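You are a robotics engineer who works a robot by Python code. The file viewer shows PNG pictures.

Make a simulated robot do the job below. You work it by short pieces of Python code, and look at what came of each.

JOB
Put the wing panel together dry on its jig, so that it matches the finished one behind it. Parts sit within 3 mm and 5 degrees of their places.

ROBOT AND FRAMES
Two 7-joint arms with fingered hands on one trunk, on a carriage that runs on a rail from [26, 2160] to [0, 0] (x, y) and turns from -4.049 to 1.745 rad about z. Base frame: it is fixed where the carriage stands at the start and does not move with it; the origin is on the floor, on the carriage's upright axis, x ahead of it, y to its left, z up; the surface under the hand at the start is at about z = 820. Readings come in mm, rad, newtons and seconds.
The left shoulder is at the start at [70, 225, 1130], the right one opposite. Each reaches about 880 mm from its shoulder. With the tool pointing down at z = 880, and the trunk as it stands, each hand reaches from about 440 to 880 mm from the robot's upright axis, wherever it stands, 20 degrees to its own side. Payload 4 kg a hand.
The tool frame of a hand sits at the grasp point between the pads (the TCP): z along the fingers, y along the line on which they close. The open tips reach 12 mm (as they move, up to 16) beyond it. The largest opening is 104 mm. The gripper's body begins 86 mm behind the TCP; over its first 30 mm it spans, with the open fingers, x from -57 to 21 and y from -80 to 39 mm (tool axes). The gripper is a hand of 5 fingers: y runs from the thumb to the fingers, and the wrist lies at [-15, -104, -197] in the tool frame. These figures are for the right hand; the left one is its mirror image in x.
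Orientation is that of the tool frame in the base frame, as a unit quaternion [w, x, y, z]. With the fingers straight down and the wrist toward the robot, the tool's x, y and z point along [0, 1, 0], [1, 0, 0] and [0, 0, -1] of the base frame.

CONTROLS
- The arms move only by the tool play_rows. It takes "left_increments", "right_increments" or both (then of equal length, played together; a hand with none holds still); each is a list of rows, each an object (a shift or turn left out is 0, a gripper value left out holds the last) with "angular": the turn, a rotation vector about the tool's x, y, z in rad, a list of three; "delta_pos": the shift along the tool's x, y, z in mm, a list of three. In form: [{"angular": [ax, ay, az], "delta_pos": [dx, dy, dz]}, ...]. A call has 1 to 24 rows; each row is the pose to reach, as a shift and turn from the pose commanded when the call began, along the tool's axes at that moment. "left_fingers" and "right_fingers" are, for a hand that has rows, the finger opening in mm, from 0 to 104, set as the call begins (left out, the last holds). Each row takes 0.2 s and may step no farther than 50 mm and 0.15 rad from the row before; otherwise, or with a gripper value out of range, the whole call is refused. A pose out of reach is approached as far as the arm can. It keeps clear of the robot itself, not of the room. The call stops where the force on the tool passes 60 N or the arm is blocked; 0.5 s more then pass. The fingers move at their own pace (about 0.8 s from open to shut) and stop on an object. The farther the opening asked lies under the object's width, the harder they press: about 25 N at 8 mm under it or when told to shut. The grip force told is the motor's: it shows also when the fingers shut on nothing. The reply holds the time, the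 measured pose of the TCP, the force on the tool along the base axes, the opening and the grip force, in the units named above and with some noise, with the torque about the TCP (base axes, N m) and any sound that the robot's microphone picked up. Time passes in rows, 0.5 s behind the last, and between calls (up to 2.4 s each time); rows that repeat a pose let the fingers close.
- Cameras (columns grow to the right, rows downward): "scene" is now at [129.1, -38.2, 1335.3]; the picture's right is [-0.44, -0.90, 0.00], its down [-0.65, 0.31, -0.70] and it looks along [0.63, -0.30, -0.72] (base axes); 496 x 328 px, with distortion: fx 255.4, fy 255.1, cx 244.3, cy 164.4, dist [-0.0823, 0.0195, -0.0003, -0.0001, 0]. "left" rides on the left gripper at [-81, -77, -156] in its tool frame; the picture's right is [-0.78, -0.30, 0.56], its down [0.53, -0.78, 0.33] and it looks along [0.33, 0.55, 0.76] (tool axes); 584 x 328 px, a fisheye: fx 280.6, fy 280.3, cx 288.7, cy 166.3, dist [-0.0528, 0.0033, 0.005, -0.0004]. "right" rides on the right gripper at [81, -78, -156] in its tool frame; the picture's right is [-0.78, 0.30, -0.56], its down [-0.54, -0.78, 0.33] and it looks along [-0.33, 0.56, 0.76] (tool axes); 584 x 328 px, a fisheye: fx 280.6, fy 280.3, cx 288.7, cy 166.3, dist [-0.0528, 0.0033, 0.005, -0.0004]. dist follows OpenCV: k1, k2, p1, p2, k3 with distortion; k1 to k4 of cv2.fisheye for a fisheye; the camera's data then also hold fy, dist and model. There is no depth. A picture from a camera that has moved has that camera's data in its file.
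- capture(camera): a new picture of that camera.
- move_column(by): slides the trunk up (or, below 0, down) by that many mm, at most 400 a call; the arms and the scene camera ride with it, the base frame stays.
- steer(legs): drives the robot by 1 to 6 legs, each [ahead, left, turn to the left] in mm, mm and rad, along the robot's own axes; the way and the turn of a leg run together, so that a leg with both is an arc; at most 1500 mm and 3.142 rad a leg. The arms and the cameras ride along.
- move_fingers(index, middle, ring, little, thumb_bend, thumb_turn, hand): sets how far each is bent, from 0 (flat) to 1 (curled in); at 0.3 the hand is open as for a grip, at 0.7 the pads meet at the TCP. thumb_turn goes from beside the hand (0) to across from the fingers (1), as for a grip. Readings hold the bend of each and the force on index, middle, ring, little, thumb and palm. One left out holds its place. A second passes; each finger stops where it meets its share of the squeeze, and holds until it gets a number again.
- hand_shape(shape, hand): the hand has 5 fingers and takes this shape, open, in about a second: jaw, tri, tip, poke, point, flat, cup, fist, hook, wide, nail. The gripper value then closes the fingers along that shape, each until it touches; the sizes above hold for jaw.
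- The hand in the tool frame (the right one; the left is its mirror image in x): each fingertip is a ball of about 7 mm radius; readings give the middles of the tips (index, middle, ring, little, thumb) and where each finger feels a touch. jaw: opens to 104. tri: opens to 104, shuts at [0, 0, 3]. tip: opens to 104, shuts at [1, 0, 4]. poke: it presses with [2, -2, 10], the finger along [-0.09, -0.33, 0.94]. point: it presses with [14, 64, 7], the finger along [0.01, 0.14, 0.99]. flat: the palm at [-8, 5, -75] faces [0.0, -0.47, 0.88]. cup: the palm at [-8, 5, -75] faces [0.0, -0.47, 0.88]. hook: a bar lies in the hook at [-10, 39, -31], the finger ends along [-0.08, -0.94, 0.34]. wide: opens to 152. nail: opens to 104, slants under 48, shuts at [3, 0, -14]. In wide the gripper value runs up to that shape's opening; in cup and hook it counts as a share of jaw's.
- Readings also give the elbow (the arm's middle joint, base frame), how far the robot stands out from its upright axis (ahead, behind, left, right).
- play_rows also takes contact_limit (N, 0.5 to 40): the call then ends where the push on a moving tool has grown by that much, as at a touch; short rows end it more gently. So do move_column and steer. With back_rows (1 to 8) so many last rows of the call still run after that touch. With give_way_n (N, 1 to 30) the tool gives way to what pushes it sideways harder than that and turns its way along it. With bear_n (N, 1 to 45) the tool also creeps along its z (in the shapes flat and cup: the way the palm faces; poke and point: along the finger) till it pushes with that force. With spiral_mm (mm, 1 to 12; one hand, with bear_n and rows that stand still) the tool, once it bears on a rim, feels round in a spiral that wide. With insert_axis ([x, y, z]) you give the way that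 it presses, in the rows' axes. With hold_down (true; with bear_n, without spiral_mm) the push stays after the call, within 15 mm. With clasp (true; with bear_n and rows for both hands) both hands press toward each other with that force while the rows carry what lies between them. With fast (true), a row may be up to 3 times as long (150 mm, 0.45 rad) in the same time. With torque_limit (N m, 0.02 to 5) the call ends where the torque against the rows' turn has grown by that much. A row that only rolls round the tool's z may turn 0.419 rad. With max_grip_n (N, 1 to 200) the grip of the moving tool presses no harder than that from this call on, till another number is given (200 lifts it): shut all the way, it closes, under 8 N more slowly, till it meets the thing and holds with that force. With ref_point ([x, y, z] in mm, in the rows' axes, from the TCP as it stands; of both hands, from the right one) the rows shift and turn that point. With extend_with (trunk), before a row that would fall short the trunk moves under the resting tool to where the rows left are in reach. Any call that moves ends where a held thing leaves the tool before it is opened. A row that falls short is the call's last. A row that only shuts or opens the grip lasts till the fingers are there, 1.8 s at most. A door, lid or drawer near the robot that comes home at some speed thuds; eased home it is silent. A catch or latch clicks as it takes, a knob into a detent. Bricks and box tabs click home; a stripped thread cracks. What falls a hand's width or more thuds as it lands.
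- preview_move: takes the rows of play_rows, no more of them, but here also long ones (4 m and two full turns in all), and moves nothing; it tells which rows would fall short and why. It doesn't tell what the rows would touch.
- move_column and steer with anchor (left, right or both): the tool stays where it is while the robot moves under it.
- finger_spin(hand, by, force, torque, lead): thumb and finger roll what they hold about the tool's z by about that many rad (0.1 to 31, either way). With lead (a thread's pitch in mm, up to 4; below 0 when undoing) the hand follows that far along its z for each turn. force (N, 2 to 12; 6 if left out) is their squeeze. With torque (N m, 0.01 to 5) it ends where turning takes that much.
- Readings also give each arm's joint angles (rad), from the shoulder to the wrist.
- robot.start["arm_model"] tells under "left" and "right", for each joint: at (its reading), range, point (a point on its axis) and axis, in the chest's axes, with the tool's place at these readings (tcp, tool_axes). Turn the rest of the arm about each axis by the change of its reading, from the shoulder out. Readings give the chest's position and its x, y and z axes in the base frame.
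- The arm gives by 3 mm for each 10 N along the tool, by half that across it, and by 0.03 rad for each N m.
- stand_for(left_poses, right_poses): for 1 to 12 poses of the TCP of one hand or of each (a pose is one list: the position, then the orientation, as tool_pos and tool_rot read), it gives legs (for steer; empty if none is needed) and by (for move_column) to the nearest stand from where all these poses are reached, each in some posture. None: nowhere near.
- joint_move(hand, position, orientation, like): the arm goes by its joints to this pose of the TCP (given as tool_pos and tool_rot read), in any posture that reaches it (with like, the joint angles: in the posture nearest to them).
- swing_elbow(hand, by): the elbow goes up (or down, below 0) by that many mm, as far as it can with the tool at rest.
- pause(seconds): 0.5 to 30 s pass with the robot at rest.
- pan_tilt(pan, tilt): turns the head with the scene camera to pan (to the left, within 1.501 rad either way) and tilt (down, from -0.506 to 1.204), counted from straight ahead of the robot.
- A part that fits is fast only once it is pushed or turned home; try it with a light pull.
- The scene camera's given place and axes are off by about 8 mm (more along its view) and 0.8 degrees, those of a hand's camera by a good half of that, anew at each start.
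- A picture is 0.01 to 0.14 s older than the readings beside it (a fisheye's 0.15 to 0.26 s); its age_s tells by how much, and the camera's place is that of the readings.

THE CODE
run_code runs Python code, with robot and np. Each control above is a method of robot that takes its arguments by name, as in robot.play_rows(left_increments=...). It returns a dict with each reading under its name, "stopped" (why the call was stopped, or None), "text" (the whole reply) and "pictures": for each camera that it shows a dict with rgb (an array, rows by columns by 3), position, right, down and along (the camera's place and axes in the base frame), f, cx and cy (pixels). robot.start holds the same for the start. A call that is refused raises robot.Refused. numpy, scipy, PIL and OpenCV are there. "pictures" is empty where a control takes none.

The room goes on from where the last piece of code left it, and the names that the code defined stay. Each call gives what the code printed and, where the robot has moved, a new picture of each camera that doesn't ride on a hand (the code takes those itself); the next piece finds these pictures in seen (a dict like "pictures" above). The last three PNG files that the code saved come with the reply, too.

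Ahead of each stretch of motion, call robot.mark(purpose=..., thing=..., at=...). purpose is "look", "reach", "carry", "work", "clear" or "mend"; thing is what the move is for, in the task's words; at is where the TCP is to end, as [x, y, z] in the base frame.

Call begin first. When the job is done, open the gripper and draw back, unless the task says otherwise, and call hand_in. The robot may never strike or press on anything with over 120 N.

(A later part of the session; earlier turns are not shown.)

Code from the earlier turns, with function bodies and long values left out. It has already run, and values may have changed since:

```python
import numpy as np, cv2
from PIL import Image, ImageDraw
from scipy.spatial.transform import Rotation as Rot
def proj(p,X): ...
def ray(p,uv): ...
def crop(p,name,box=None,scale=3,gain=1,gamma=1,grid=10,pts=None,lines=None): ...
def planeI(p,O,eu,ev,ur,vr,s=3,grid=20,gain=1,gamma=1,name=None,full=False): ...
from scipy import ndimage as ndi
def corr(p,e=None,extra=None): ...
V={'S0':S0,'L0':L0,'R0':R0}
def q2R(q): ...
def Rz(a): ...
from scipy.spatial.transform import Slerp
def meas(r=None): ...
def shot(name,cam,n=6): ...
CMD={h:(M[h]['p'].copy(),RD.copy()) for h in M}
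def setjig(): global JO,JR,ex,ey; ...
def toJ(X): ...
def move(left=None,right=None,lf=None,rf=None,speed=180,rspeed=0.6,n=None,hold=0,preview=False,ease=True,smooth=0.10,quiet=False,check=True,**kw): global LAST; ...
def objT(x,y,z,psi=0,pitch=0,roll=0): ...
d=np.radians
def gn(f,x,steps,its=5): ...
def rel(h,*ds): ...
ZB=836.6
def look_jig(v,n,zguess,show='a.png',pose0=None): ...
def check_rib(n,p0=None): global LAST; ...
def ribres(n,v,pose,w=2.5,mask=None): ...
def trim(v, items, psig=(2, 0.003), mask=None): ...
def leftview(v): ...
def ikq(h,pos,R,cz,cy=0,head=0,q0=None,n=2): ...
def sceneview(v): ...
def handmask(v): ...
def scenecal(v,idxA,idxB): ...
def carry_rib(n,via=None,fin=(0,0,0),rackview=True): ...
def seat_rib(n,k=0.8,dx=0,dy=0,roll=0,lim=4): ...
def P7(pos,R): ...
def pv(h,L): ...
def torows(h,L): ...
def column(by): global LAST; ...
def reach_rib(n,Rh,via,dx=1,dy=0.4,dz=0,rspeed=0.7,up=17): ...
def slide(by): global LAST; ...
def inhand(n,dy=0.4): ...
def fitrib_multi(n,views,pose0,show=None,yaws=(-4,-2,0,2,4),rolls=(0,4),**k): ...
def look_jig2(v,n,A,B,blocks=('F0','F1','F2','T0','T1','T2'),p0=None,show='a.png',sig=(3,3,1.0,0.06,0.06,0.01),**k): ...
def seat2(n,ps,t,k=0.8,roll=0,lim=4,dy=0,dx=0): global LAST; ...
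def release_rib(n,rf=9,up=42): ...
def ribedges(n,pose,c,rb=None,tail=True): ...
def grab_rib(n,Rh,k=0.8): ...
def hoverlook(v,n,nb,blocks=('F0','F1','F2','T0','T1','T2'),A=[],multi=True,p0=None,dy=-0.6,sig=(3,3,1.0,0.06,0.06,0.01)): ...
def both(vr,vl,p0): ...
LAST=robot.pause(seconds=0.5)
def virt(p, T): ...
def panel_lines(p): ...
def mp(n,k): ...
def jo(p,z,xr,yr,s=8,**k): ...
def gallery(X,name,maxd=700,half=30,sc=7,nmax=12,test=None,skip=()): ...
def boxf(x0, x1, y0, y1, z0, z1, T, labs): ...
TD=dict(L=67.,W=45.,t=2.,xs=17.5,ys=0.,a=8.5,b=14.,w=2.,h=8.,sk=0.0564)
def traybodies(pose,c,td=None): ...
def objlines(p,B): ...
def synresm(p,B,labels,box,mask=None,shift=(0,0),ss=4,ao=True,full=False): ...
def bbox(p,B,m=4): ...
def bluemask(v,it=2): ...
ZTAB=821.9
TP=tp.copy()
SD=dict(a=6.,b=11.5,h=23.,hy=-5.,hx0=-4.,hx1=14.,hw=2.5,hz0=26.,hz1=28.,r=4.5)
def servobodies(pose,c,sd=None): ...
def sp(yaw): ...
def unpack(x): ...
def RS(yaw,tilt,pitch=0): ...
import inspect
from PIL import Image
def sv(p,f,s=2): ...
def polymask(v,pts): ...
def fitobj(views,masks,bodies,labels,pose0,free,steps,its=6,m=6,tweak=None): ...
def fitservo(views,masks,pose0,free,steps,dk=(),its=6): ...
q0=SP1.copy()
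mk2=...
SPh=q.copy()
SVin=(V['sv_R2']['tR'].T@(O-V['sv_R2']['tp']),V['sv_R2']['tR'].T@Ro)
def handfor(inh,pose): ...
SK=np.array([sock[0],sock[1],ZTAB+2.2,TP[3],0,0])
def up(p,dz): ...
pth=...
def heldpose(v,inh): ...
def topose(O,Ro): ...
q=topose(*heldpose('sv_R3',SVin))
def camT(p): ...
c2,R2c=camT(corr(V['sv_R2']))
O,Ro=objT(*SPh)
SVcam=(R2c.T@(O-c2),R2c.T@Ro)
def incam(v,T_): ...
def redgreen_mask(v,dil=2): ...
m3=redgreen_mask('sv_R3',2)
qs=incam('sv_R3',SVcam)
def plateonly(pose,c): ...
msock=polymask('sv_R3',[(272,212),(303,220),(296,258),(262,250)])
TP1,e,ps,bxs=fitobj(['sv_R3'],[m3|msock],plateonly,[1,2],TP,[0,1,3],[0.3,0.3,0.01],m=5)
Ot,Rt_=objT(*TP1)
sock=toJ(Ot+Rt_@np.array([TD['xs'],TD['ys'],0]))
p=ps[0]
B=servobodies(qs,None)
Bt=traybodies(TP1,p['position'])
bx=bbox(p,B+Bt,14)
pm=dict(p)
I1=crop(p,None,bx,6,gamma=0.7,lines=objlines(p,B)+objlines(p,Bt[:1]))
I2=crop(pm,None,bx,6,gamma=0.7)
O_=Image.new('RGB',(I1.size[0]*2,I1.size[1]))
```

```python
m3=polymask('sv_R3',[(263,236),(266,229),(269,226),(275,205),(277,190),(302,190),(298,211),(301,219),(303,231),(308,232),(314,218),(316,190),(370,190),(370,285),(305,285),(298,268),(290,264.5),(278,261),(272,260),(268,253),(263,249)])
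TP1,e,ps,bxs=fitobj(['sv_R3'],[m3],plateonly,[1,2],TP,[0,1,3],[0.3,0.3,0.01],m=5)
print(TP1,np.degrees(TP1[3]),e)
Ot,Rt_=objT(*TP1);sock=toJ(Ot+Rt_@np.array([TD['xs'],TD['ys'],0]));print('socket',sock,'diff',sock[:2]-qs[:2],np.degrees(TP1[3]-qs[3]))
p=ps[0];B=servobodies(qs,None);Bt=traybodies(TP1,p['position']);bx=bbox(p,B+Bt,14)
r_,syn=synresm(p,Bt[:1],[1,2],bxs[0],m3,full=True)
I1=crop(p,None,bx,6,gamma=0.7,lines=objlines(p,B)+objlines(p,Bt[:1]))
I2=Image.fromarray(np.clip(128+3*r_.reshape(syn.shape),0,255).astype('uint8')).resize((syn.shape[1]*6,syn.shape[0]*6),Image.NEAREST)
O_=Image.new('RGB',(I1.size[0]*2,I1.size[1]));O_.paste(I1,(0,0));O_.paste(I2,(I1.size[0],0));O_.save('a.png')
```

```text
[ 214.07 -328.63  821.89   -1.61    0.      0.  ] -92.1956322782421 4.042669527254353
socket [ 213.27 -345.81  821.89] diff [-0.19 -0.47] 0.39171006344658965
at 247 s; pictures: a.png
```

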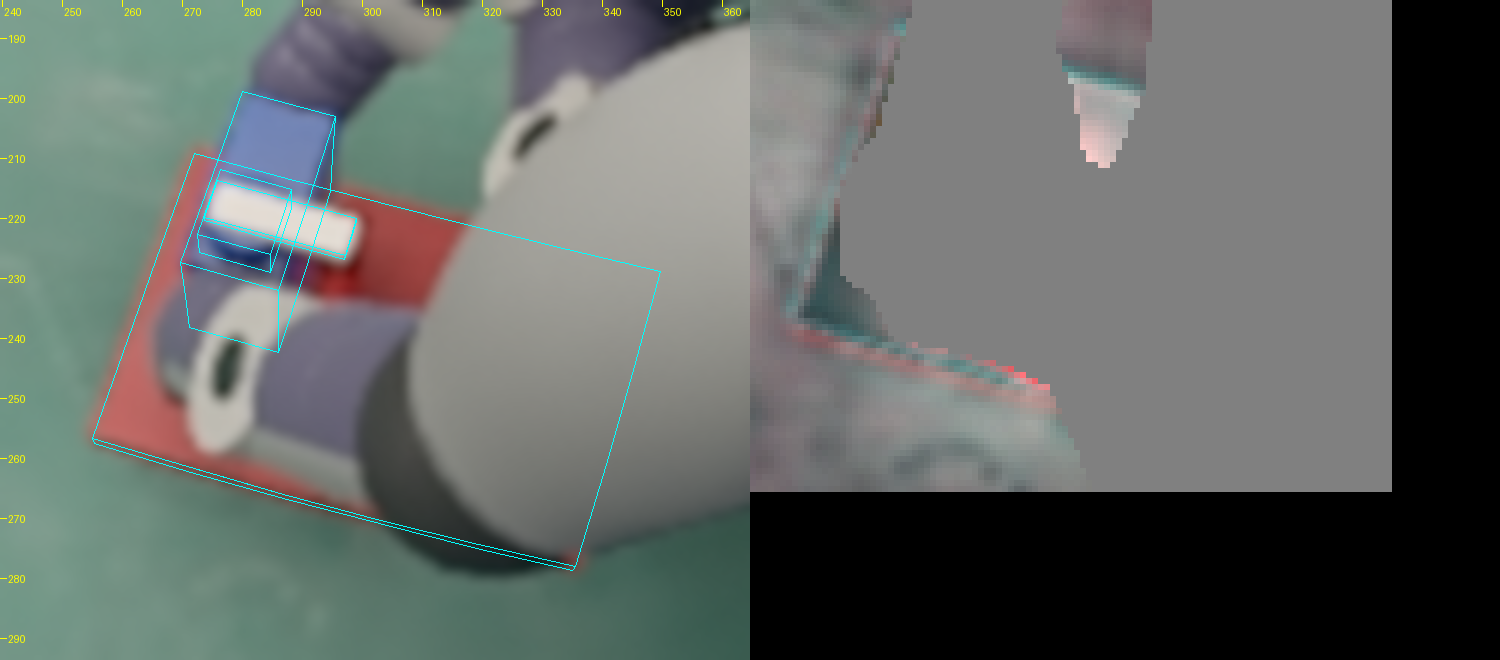

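```python
dzv=(ZTAB+10.9+1.8)-qs[2]
pos=CMD['right'][0]+JR@np.array([-0.6,-0.7,dzv]);Rn=Rz(d(0.3))@CMD['right'][1]
move(right=[(pos,Rn)],speed=25,hold=2,contact_limit=2.5)
shot('sv_R4','right',8)
qs=incam('sv_R4',SVcam);print('servo',qs,np.degrees(qs[3:]))
p=corr(V['sv_R4']);B=servobodies(qs,None);Bt=traybodies(TP1,p['position']);bx=bbox(p,B+Bt,14)
I1=crop(p,None,bx,6,gamma=0.7,lines=objlines(p,B)+objlines(p,Bt));I2=crop(p,None,bx,6,gamma=0.7)
O_=Image.new('RGB',(I1.size[0]*2,I1.size[1]));O_.paste(I1,(0,0));O_.paste(I2,(I1.size[0],0));O_.save('a.png')
m4=polymask('sv_R4',[(263,236),(266,229),(268,226),(275,205),(277,180),(304,180),(303,211),(302,219),(303,231),(308,232),(314,218),(316,190),(370,190),(370,285),(305,285),(298,268),(290,264.5),(278,261),(272,260),(268,253),(263,249)])
TP2,e,ps,bxs=fitobj(['sv_R4'],[m4],plateonly,[1,2],TP1,[0,1,3],[0.3,0.3,0.01],m=5)
print(TP2,np.degrees(TP2[3]),e)
Ot,Rt_=objT(*TP2);sock=toJ(Ot+Rt_@np.array([TD['xs'],TD['ys'],0]));print('socket',sock,'diff',sock[:2]-qs[:2],np.degrees(TP2[3]-qs[3]))
```

```text
right J [ 210.8  -345.66  851.5 ] err [-0.91  1.13 -2.01] [-0.15 -0.12  0.17] F [-0.3 -0.1 -0.8] T [-0.02 -0.01  0.02] gap 18.0 grip 6.0 ff [5.4, 0.1, 0.1, 0.1, 5.4, 0.0]
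servo [ 211.53 -345.95  833.26   -1.61   -0.     -0.  ] [-92.15  -0.01  -0.09]
[ 212.26 -329.42  821.89   -1.61    0.      0.  ] -92.41837115052488 5.479279170025332
socket [ 211.4  -346.6   821.89] diff [-0.13 -0.64] -0.2642881579125606
at 249 s; pictures: scene, a.png
```

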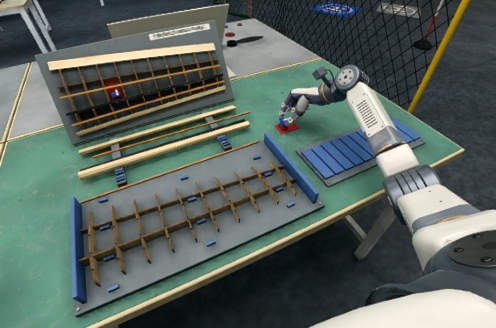

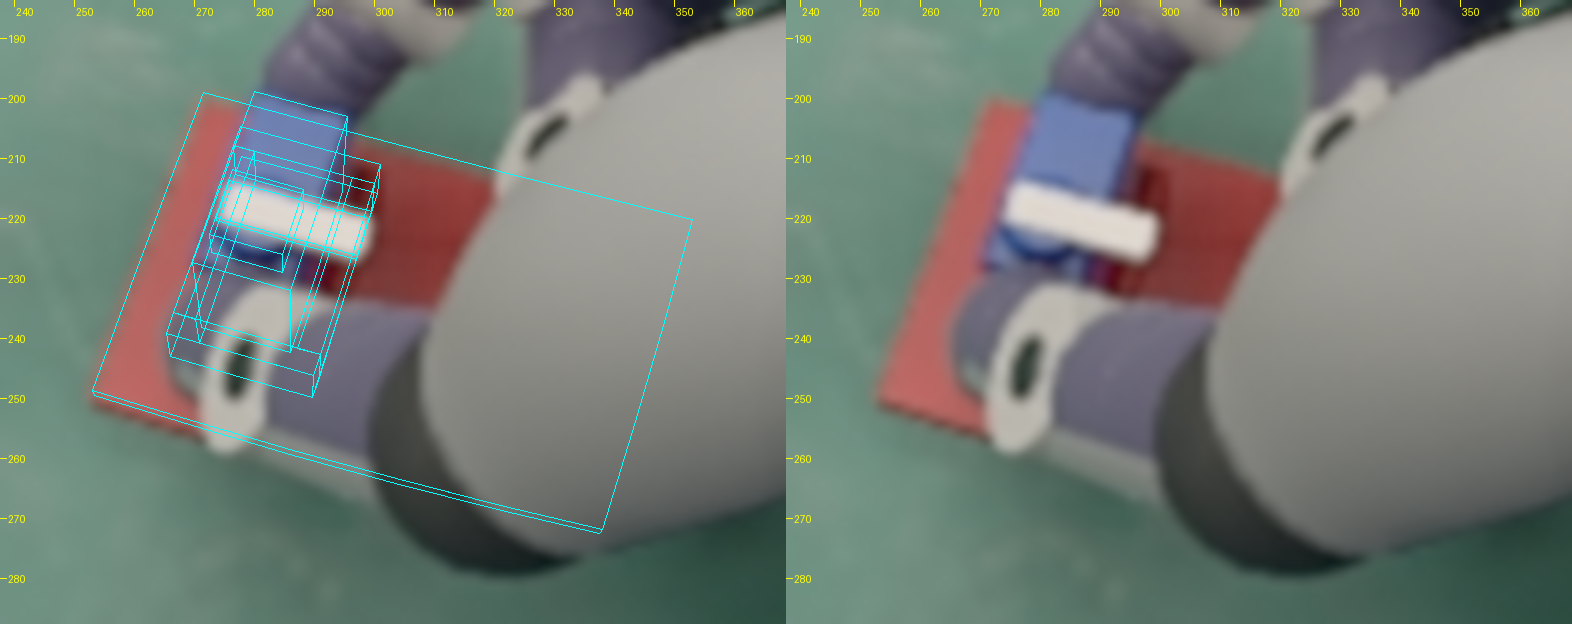

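```python
move(right=rel('right',(0,-0.6,-0.8),(0,-0.6,-11.5)),speed=12,hold=2,contact_limit=2.5)
print(LAST['stopped'],LAST['text'][:200])
shot('sv_R5','right',8);shot('sv_S5','scene',8)
qs=incam('sv_R5',SVcam);print('servo',qs,np.degrees(qs[3:]))
p=corr(V['sv_R5']);B=servobodies(qs,None);Bt=traybodies(TP2,p['position']);bx=bbox(p,B+Bt,14)
I1=crop(p,None,bx,6,gamma=0.7,lines=objlines(p,B)+objlines(p,Bt[:1]));I2=crop(p,None,bx,6,gamma=0.7)
O_=Image.new('RGB',(I1.size[0]*2,I1.size[1]));O_.paste(I1,(0,0));O_.paste(I2,(I1.size[0],0));O_.save('a.png')
ps=corr(V['sv_S5']);crop(ps,'b.png',bbox(ps,Bt+B,14),12,gamma=0.7)
```

```text
STOPPED: stopped in row 7 (right hand): the force on the tool changed by as much as was asked; the commanded pose now lies on the row's line, as far along as the tool got
right J [ 211.13 -347.76  844.2 ] err [-0.58 -0.36  0.  ] [-0.15 -0.12  0.17] F [0.3 0.5 0.7] T [ 0.01 -0.02  0.02] gap 17.9 grip 5.9 ff [5.8, 0.0, 0.1, 0.1, 5.6, 0.0]
  > heard: snap
stopped in row 7 (right hand): the force on the tool changed by as much as was asked; the commanded pose now lies on the row's line, as far along as the tool got clock: 250.6
left_tool_pos: [493.5, 324.0, 901.2]
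left_tool_rot: [0.001, 0.714, 0.7, -0.001]
left_ft_force: [0.1, 1.2, -0.8]
left_torque: [0.0, 0.01, 0.02]
left_finger_gap: 8.9
left_grip_force: 0.1
le
servo [ 212.62 -346.78  825.54   -1.61   -0.     -0.  ] [-92.2   -0.02  -0.08]
at 251 s; pictures: scene, a.png, b.png
```

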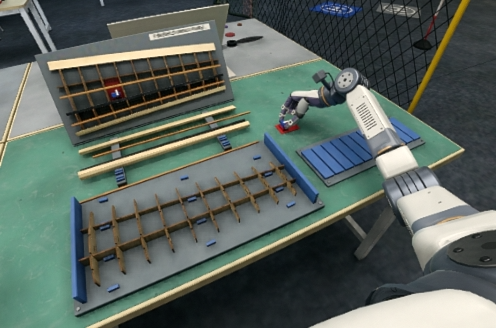

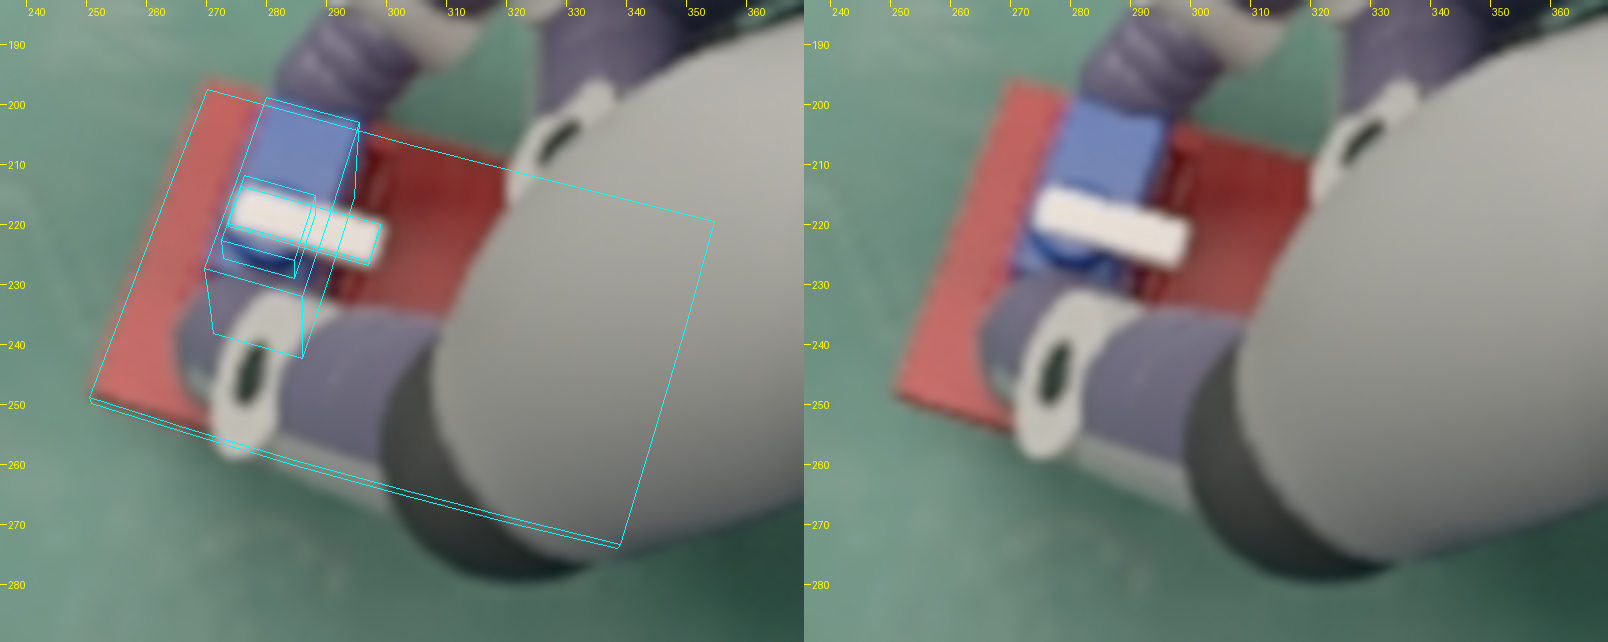

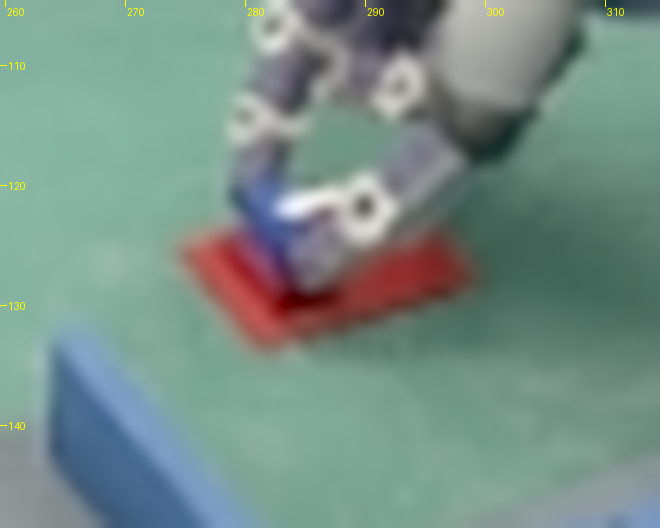

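```python
def intool(v,uv,xpl):
    p=corr(V[v]);c=np.asarray(p['position']);dr=ray(p,np.array(uv,float));dr=np.asarray(dr).reshape(-1)[-3:]
    Rt=V[v]['tR'];c_=Rt.T@(c-V[v]['tp']);d_=Rt.T@dr;t=(xpl-c_[0])/d_[0];return np.round(c_+t*d_,1)
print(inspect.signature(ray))
for nm,uv in [('thumb DIP',(276.5,245)),('index DIP',(295,174))]:
    print(nm,[intool('sv_R2',uv,x) for x in (6,8,10)])
print(V['sv_R2']['tips'])
crop(V['c3_L'],'a.png',(180,90,340,300),5,gamma=0.6)
crop(V['sv_R2'],'b.png',(250,100,410,300),5,gamma=0.6)
crop(V['r2_after_R'],'c.png',(310,0,470,120),7,gamma=0.6)
```

```text
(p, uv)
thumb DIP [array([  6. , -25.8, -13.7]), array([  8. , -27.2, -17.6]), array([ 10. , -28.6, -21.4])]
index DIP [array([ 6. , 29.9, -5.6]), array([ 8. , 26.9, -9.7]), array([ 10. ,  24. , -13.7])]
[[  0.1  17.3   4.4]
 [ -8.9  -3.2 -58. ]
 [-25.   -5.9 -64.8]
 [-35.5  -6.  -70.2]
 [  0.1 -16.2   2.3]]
at 251 s; pictures: a.png, b.png, c.png
```

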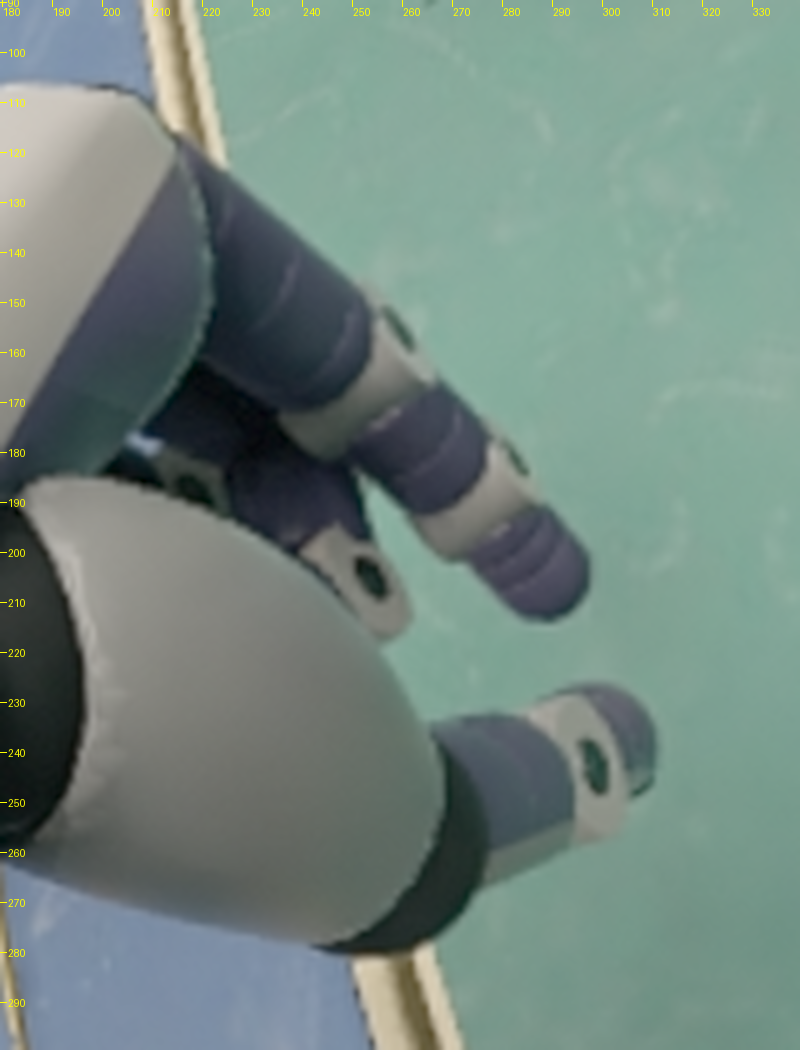

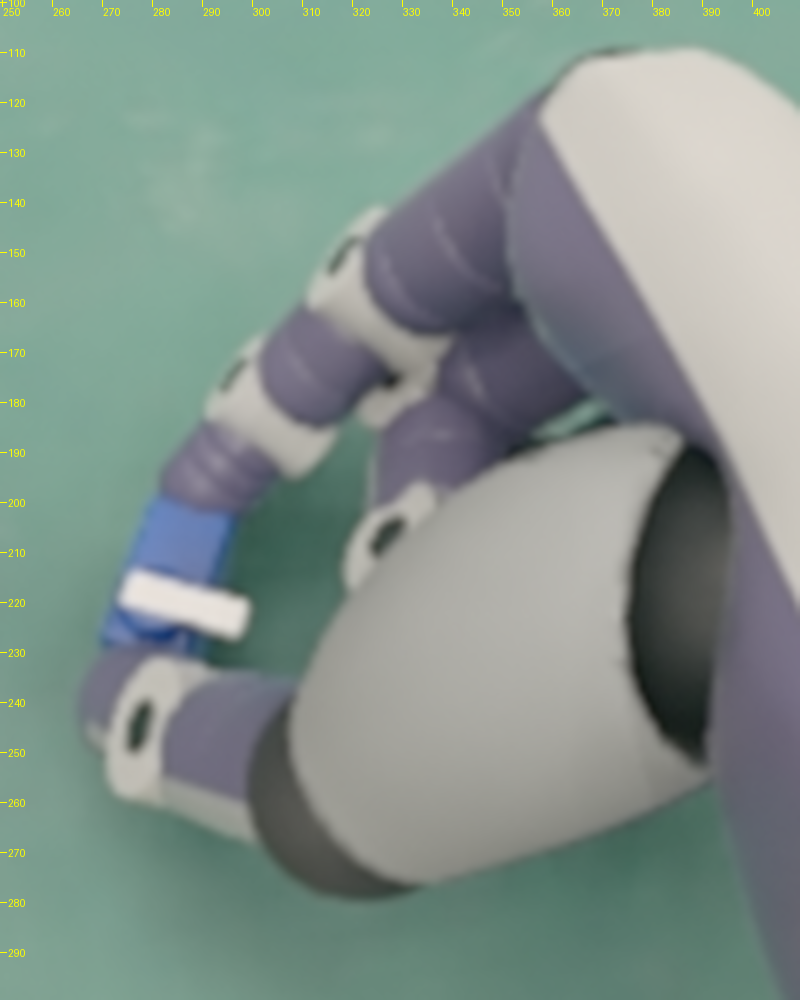

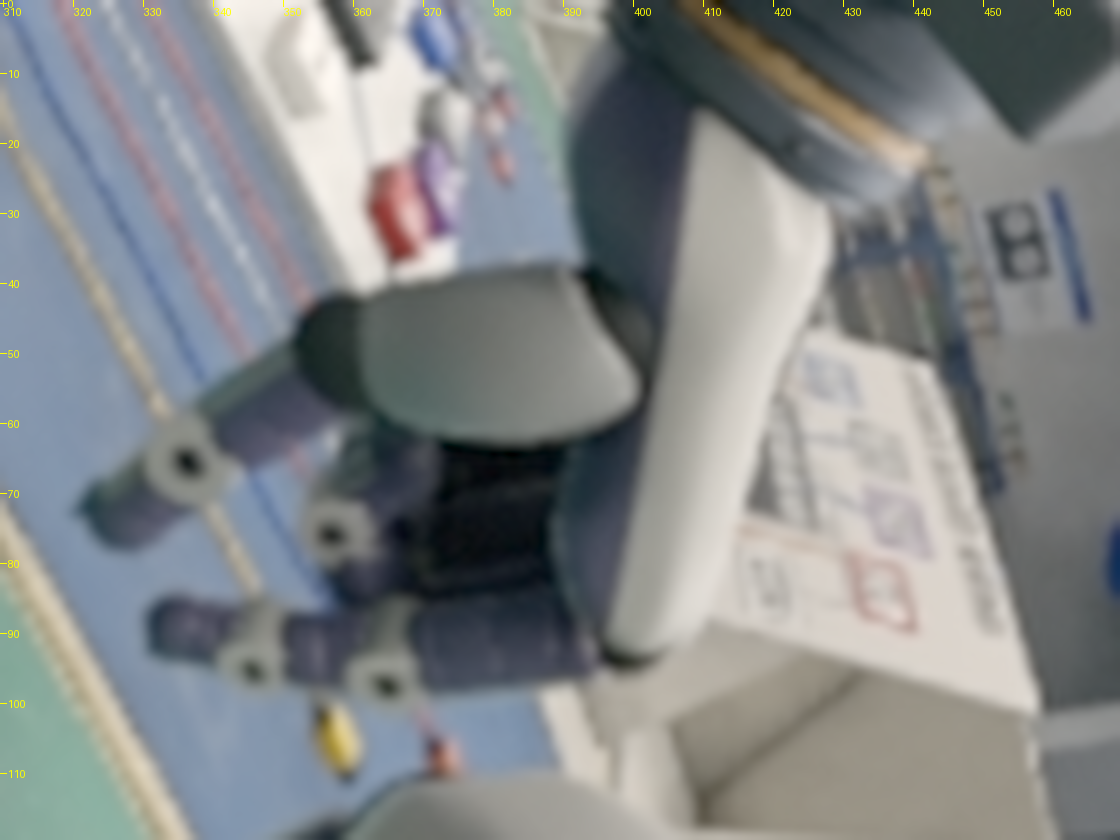

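```python
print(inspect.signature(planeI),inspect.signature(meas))
pl=np.array(LAST['left_tool_pos']);Rl=q2R(LAST['left_tool_rot'])
def toolplane(v,pt,Rt,xpl,yr,zr,s=8,gamma=0.6):
    p=corr(V[v]);ys_=np.arange(yr[0],yr[1],1/s);zs_=np.arange(zr[0],zr[1],1/s);YY,ZZ=np.meshgrid(ys_,zs_)
    X=pt+np.stack([np.full_like(YY,xpl),YY,ZZ],-1)@Rt.T;uv=proj(p,X.reshape(-1,3)).reshape(*YY.shape,2).astype(np.float32)
    I=cv2.remap(np.asarray(p['rgb'],np.float32),uv[...,0],uv[...,1],cv2.INTER_CUBIC);I=255*(np.clip(I,0,255)/255)**gamma
    I=Image.fromarray(I.astype('uint8'));D=ImageDraw.Draw(I)
    for y in range(int(np.ceil(yr[0]/10))*10,yr[1],10): D.line([((y-yr[0])*s,0),((y-yr[0])*s,I.size[1])],fill=(255,255,0),width=1);D.text(((y-yr[0])*s+2,2),str(y),fill=(255,255,0))
    for z in range(int(np.ceil(zr[0]/10))*10,zr[1],10): D.line([(0,(z-zr[0])*s),(I.size[0],(z-zr[0])*s)],fill=(255,255,0),width=1);D.text((2,(z-zr[0])*s+2),str(z),fill=(255,255,0))
    return I
print(Rl.T@(corr(V['r2_after_R'])['position']-pl), Rl.T@(corr(V['c3_R'])['position']-pl))
toolplane('r2_after_R',pl,Rl,0,(-70,60),(-90,25),7).save('a.png')
```

```text
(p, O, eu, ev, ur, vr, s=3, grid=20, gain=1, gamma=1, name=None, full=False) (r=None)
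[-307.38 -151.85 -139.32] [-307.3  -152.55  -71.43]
at 251 s; pictures: a.png
```

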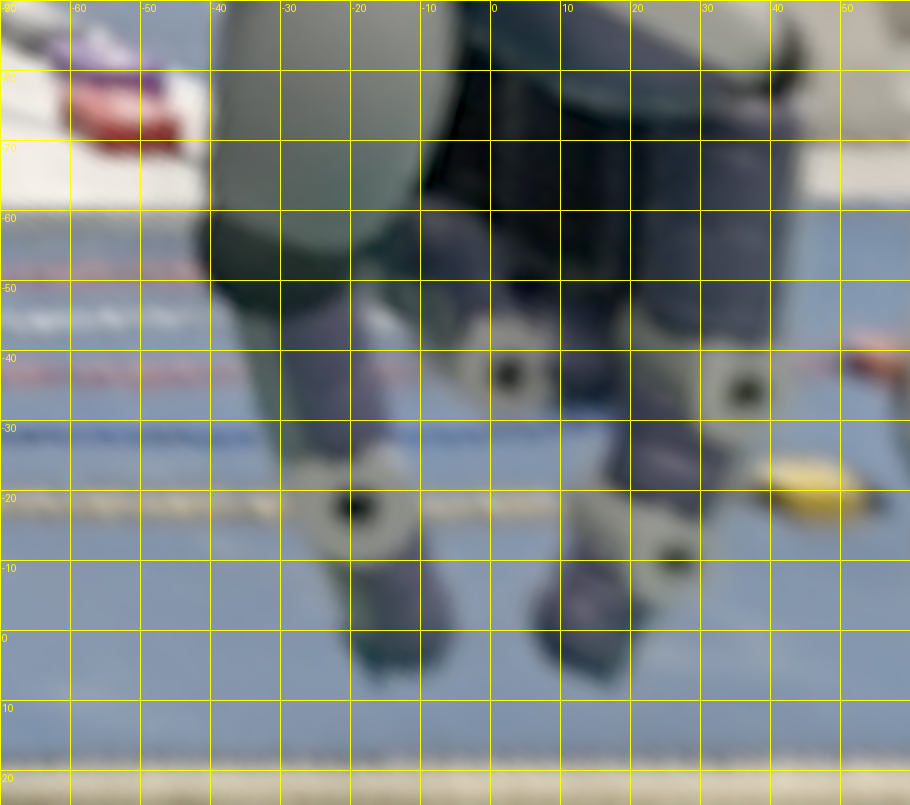

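```python
TP3=np.array([213.0,-329.3,ZTAB,d(-92.3),0,0])
Ot,Rt_=objT(*TP3)
Rg=RS(-92.3,0)
tcp_g=Ot+Rt_@np.array([17.2,4.5,19.3+3.5])
c0,R0c=CMD['right']
def sl_(Ra,Rb,t): return Slerp([0,1],Rot.from_matrix([Ra,Rb]))(t).as_matrix()
pth=[(c0+[0,0,12],sl_(R0c,Rg,0.08)),((c0+tcp_g)/2+[0,0,22],sl_(R0c,Rg,0.5)),(tcp_g+[0,0,16],Rg)]
print(np.round(toJ(tcp_g),1))
TRin=(Rg.T@(Ot-tcp_g),Rg.T@Rt_)
def traypose(xr,y,zr,yaw,th):
    Ro=objT(0,0,0,yaw,0,th)[1];o=np.array([xr,y,zr])-JR.T@Ro@np.array([TD['L'],0,0]);return np.r_[o,yaw,0,th]
tpz=traypose(69.3,100,ZB,0,d(6));print(tpz,toJ(handfor(TRin,tpz)[0]))
car=[handfor(TRin,up(TP3,30)),handfor(TRin,[190,-300,905,d(-75),0,0]),handfor(TRin,[90,-100,915,d(-35),0,d(3)]),handfor(TRin,up(tpz,62)),handfor(TRin,up(tpz,36))]
print(pv('right',pth+[(tcp_g,Rg)]+car+[handfor(TRin,tpz)]))
```

```text
[ 216.8 -346.7  844.7]
[  2.85 100.   843.58   0.     0.     0.1 ] [ 22.34 104.5  864.46]
every row is in reach
right fingertips at the last pose, as now bent (base frame): [[477.0, 28.0, 857.0], [465.0, 20.0, 921.0], [462.0, 3.0, 928.0], [461.0, -8.0, 933.0], [445.0, 28.0, 861.0]]
at 251 s; pictures: scene
```

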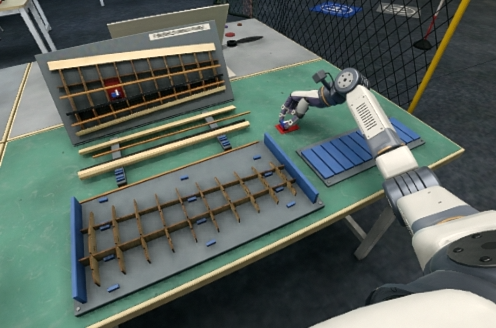

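```python
robot.mark(purpose='reach',thing='servo tray',at=tcp_g.tolist())
move(right=pth,rf=32,speed=100,rspeed=0.7,hold=2)
print(LAST['right_joint angles'],LAST['right_elbow'],LAST['right_fingertips'])
shot('tr_R0','right',8)
def svpose(tp_):
    O,Ro=objT(*tp_);q=np.array(tp_,float);q[:3]=toJ(O+Ro@np.array([TD['xs'],TD['ys'],TD['t']]));return q
def asm(tp_,c):
    Bt=traybodies(tp_,c);Bs=servobodies(svpose(tp_),None)
    return Bt+[[(f,l+11 if l else 0) for f,l in b] for b in Bs]
AL=list(range(1,21))
def show2(p,B,name,m=14,s=6,bx=None):
    bx=bx or bbox(p,B,m)
    I1=crop(p,None,bx,s,gamma=0.7,lines=objlines(p,B));I2=crop(p,None,bx,s,gamma=0.7)
    O_=Image.new('RGB',(I1.size[0]*2,I1.size[1]));O_.paste(I1,(0,0));O_.paste(I2,(I1.size[0],0));O_.save(name)
p=corr(V['tr_R0']);show2(p,asm(TP3,p['position']),'a.png')
```

```text
right J [ 214.65 -348.91  861.2 ] err [-2.16 -2.24  0.5 ] [-0.23  0.12  0.12] F [ 0.1 -0.2 -1.1] T [ 0.02 -0.04 -0.02] gap 31.3 grip 0.0 ff [0.0, 0.0, 0.0, 0.0, 0.0, 0.0]
[0.967, 0.45, -0.482, 1.103, -0.007, -1.972, 1.555] [335.4, -364.6, 969.6] [[0.3, 24.3, 3.7], [-7.7, -3.5, -48.6], [-25.5, -7.2, -54.9], [-36.5, -7.5, -62.7], [-0.2, -23.8, 2.9]]
at 254 s; pictures: scene, a.png
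```

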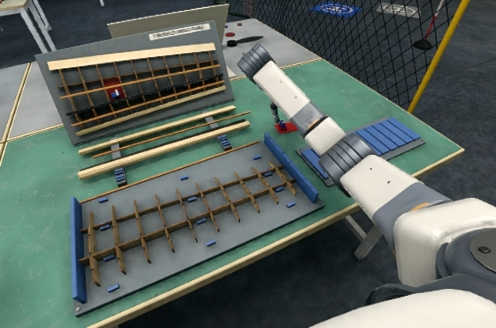

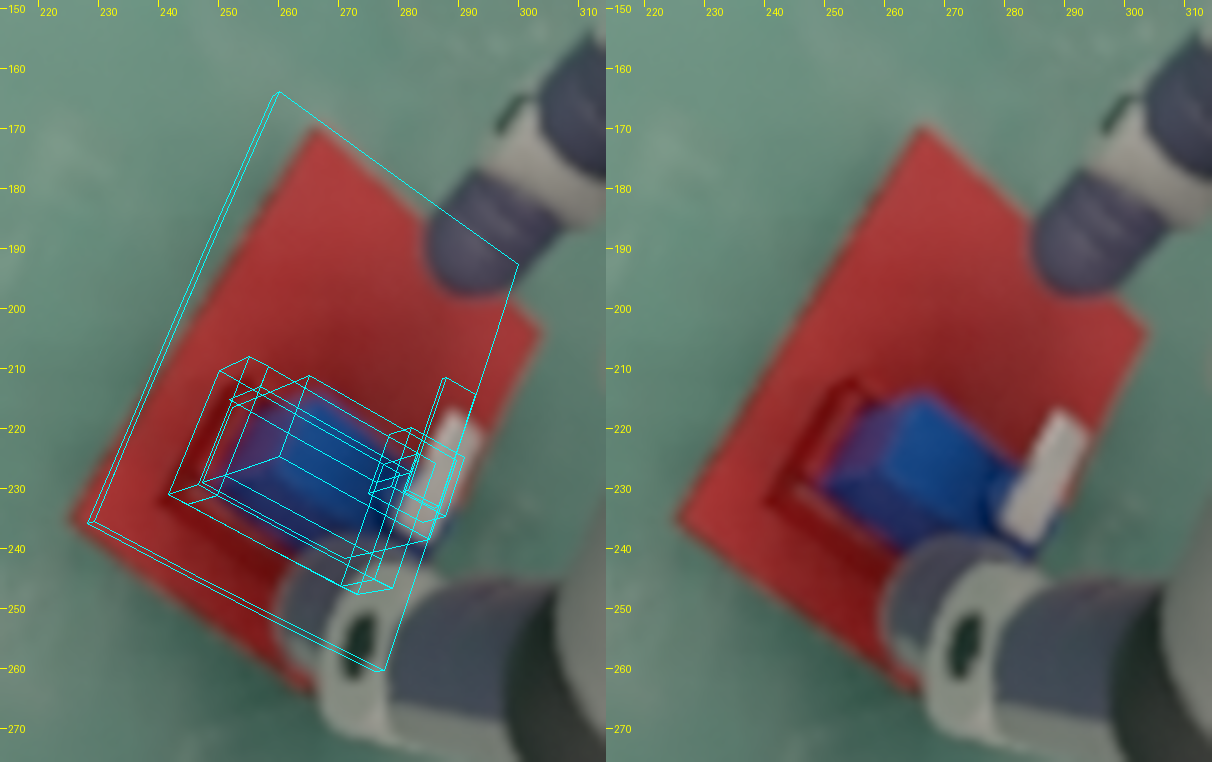

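```python
mt0=polymask('tr_R0',[(256,252),(260,242),(268,236),(276,237),(283,242),(300,243),(320,243),(320,285),(262,285),(264,264)])|polymask('tr_R0',[(281,190),(284,181),(292,172),(294,150),(320,150),(320,190),(304,192),(298,199),(291,200),(284,197)])
p0=TP3.copy();p0[3]-=d(8);p0[0]+=2;p0[1]+=3
TP4,e,ps,bxs=fitobj(['tr_R0'],[mt0],asm,AL,p0,[0,1,3],[0.3,0.3,0.01],m=8,its=10)
print(TP4,np.degrees(TP4[3]),e)
def fitasm(views,masks,pose0,free,steps,tk=(),sk=(),its=6,m=6):
    ps=[corr(V[v]) if isinstance(v,str) else v for v in views]
    bxs=[bbox(p,asm(pose0,p['position']),m) for p in ps]
    TD0,SD0=dict(TD),dict(SD)
    def un(x):
        q=np.array(pose0,float);q[free]=x[:len(free)]
        TD.update(dict(zip(tk,x[len(free):len(free)+len(tk)])));SD.update(dict(zip(sk,x[len(free)+len(tk):])));return q
    def f(x):
        q=un(x);return np.concatenate([synresm(p,asm(q,p['position']),AL,b,m_).ravel() for p,b,m_ in zip(ps,bxs,masks)])
    x=gn(f,np.r_[np.array(pose0,float)[free],[TD[k] for k in tk],[SD[k] for k in sk]],list(steps)+[0.3 if k!='sk' else 0.01 for k in tk]+[0.3]*len(sk),its)
    x=x[0] if isinstance(x,tuple) else x
    e=float(np.sqrt(np.mean(f(x)**2)));q=un(x);t,s=dict(TD),dict(SD);TD.update(TD0);SD.update(SD0);return q,t,s,e,ps
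q,t,s,e,ps=fitasm(['tr_R0'],[mt0],TP4,[0,1,3],[0.3,0.3,0.01],tk=('L','W','xs','ys','sk'),sk=('h','a','b'))
print(q,np.degrees(q[3]),{k:round(float(v),3) for k,v in t.items()},{k:round(float(v),2) for k,v in s.items()},e)
show2(ps[0],asm(TP4,ps[0]['position']),'a.png')
```

```text
[ 215.11 -326.12  821.9    -1.75    0.      0.  ] -100.1887597949418 7.112176452969568
[ 216.54 -324.58  821.9    -1.76    0.      0.  ] -100.8595907748667 {'L': 68.103, 'W': 45.277, 't': 2.186, 'xs': 19.538, 'ys': -1.3, 'a': 9.289, 'b': 14.865, 'w': 2.835, 'h': 8.665, 'sk': 0.036} {'a': 5.77, 'b': 11.16, 'h': 20.03, 'hy': -5.4, 'hx0': -3.8, 'hx1': 11.85, 'hw': 2.3, 'hz0': 25.5, 'hz1': 26.51, 'r': 4.07} 6.763073507429704
at 254 s; pictures: a.png
```

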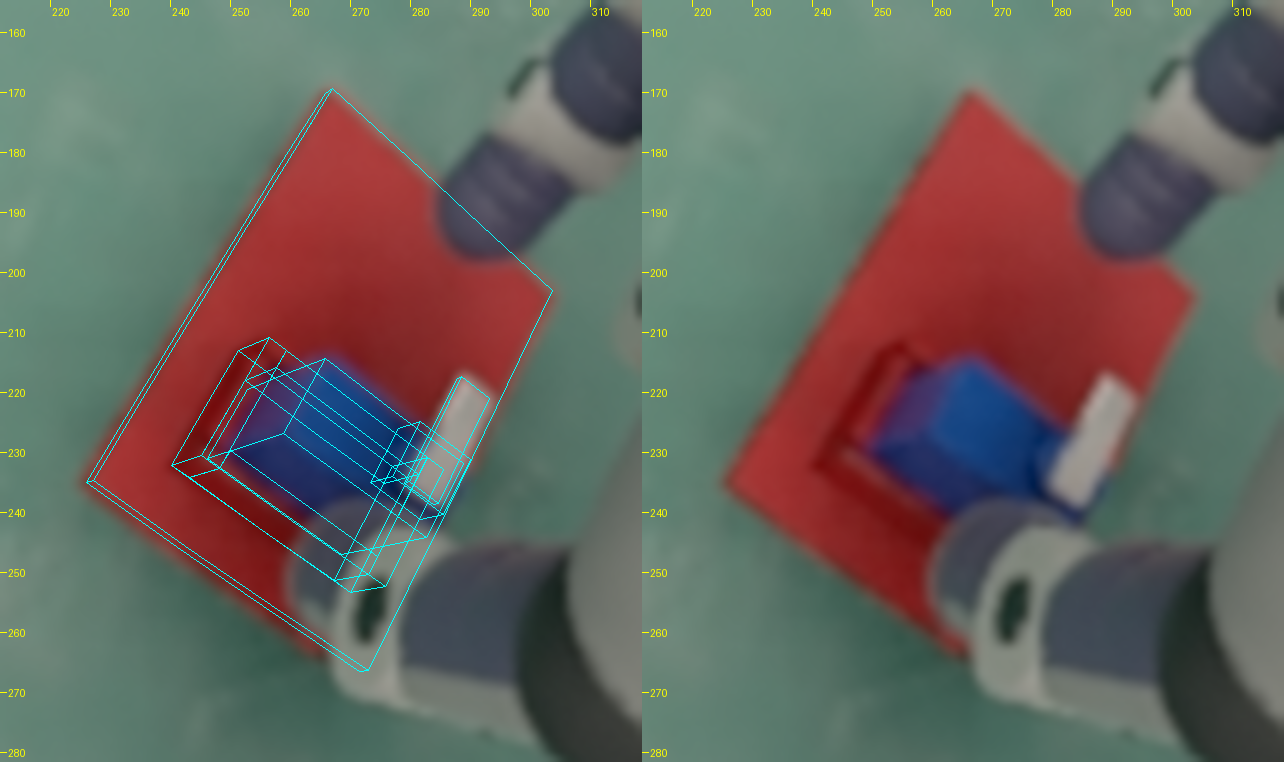

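```python
TP4=np.array([215.0,-326.3,ZTAB,d(-100.5),0,0]);Ot,Rt_=objT(*TP4)
Rg=RS(-100.5,0);tcp_g=Ot+Rt_@np.array([17.2,4.6,19.3+3.4])
print(toJ(tcp_g))
robot.mark(purpose='reach',thing='servo tray',at=tcp_g.tolist())
move(right=[(tcp_g+JR@np.array([0.6,0.6,11]),Rg),(tcp_g+JR@np.array([0.3,0.3,0]),Rg)],rf=26,speed=40,rspeed=0.4,hold=2,contact_limit=3)
print(LAST['right_joint angles'],LAST['right_fingertips'])
shot('tr_R1','right',8)
p=corr(V['tr_R1']);show2(p,asm(TP4,p['position']),'a.png')
```

```text
[ 216.39 -344.05  844.6 ]
right J [ 214.99 -344.4   845.2 ] err [-1.7  -0.65  0.6 ] [-0.11  0.01  0.16] F [ 0.2 -0.3  0.5] T [ 0.   -0.01 -0.01] gap 27.5 grip 0.0 ff [0.0, 0.0, 0.0, 0.0, 0.1, 0.1]
[0.988, 0.396, -0.464, 0.991, -0.047, -1.988, 1.672] [[0.7, 20.5, 3.4], [-9.4, -3.6, -47.4], [-25.4, -7.3, -56.1], [-36.5, -7.5, -62.7], [0.7, -21.7, 3.1]]
at 255 s; pictures: scene, a.png
```

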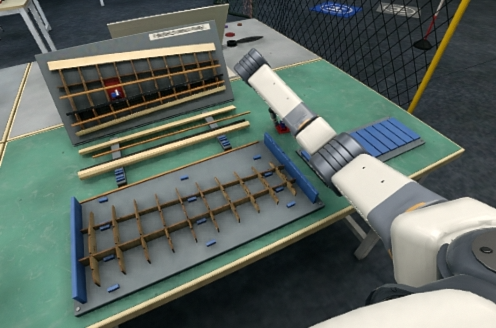

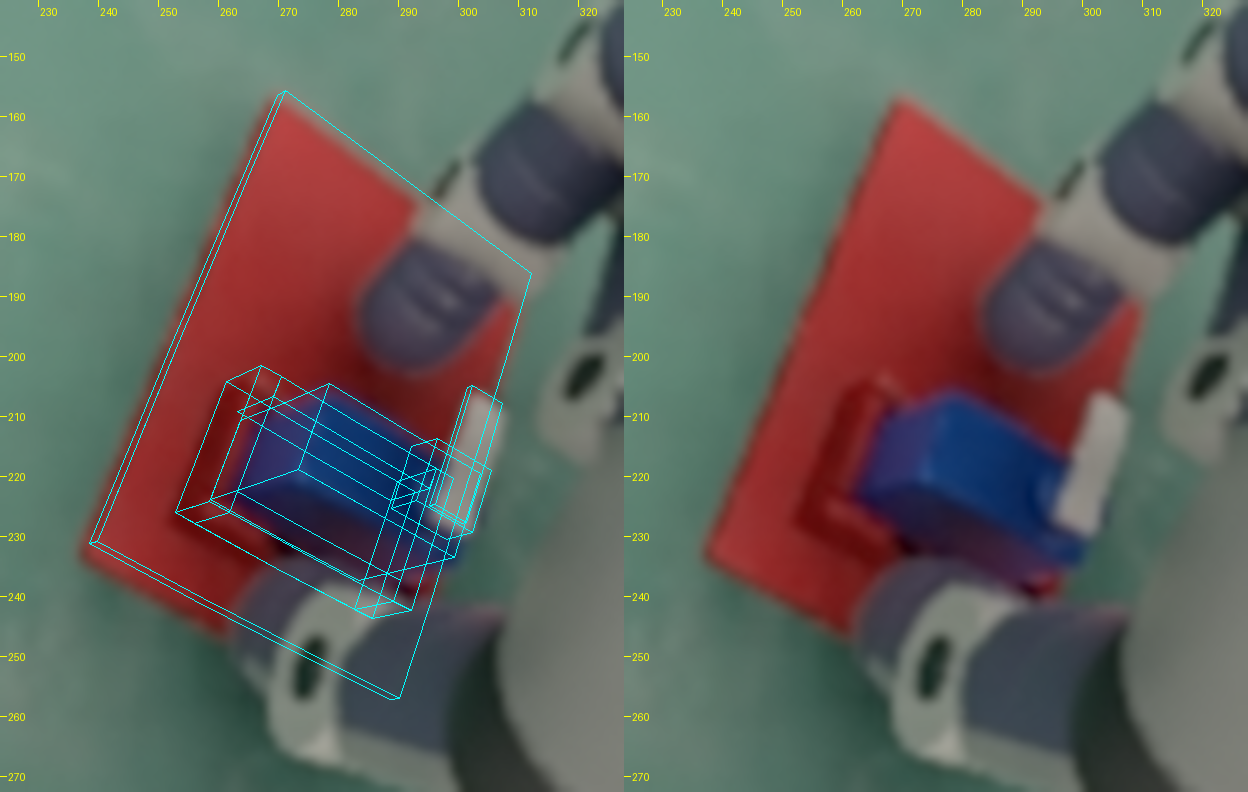

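```python
mt1=polymask('tr_R1',[(259,246),(263,238),(270,233),(278,232),(286,235),(293,240),(330,240),(330,285),(262,285)])|polymask('tr_R1',[(280,194),(283,185),(291,178),(294,170),(305,150),(330,150),(330,225),(312,215),(311,191),(304,197),(299,203),(291,204.5),(283,201)])
q,t,s,e,ps=fitasm(['tr_R1'],[mt1],TP4+np.array([0,1,0,0,0,0]),[0,1,3],[0.3,0.3,0.01])
print(q,np.degrees(q[3]),e)
O,Ro=objT(*q)
for t_ in (V['tr_R1']['tips'][0],V['tr_R1']['tips'][4]):
    X=V['tr_R1']['tp']+V['tr_R1']['tR']@t_;print(np.round(Ro.T@(X-O),1),proj(ps[0],X))
q2,t,s,e,ps=fitasm(['tr_R1'],[mt1],q,[0,1,3],[0.3,0.3,0.01],tk=('L','W','xs','ys','sk'),sk=('h','a','b'))
print(q2,np.degrees(q2[3]),{k:round(float(v),3) for k,v in t.items()},{k:round(float(v),2) for k,v in s.items()},e)
TP5=q
```

```text
[ 215.16 -325.1   821.9    -1.74    0.      0.  ] -99.947780144978 8.539203662796519
[39.6  3.7 19.9] [290.84 191.85]
[-2.6  4.  20.2] [272.75 244.73]
[ 216.81 -323.63  821.9    -1.76    0.      0.  ] -100.74851248161032 {'L': 67.799, 'W': 45.553, 't': 2.186, 'xs': 19.195, 'ys': -1.668, 'a': 9.289, 'b': 14.865, 'w': 2.835, 'h': 8.665, 'sk': 0.066} {'a': 6.68, 'b': 10.29, 'h': 21.19, 'hy': -5.4, 'hx0': -3.8, 'hx1': 11.85, 'hw': 2.3, 'hz0': 25.5, 'hz1': 26.51, 'r': 4.07} 7.90428520798537
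at 255 s; pictures: none, as the robot has not moved
```

```python
move(right=rel('right',(0.9,0.8,-0.6)),rf=0,n=4,max_grip_n=7,hold=1)
print(LAST['right_fingertips'])
shot('tr_R2','right',8)
p=corr(V['tr_R2']);show2(p,asm(TP5,p['position']),'a.png')
```

```text
right J [ 215.28 -343.6   844.  ] err [-2.31 -0.65 -0.  ] [-0.13 -0.1   0.16] F [-0.3  0.   1.3] T [-0.04 -0.01  0.02] gap 10.4 grip 7.0 ff [6.6, 0.0, 0.0, 0.0, 6.1, 0.1]
[[1.3, 10.4, 3.6], [-8.5, -4.3, -56.0], [-24.4, -5.9, -64.1], [-35.1, -7.3, -68.0], [0.0, -10.3, 2.8]]
at 257 s; pictures: scene, a.png
```

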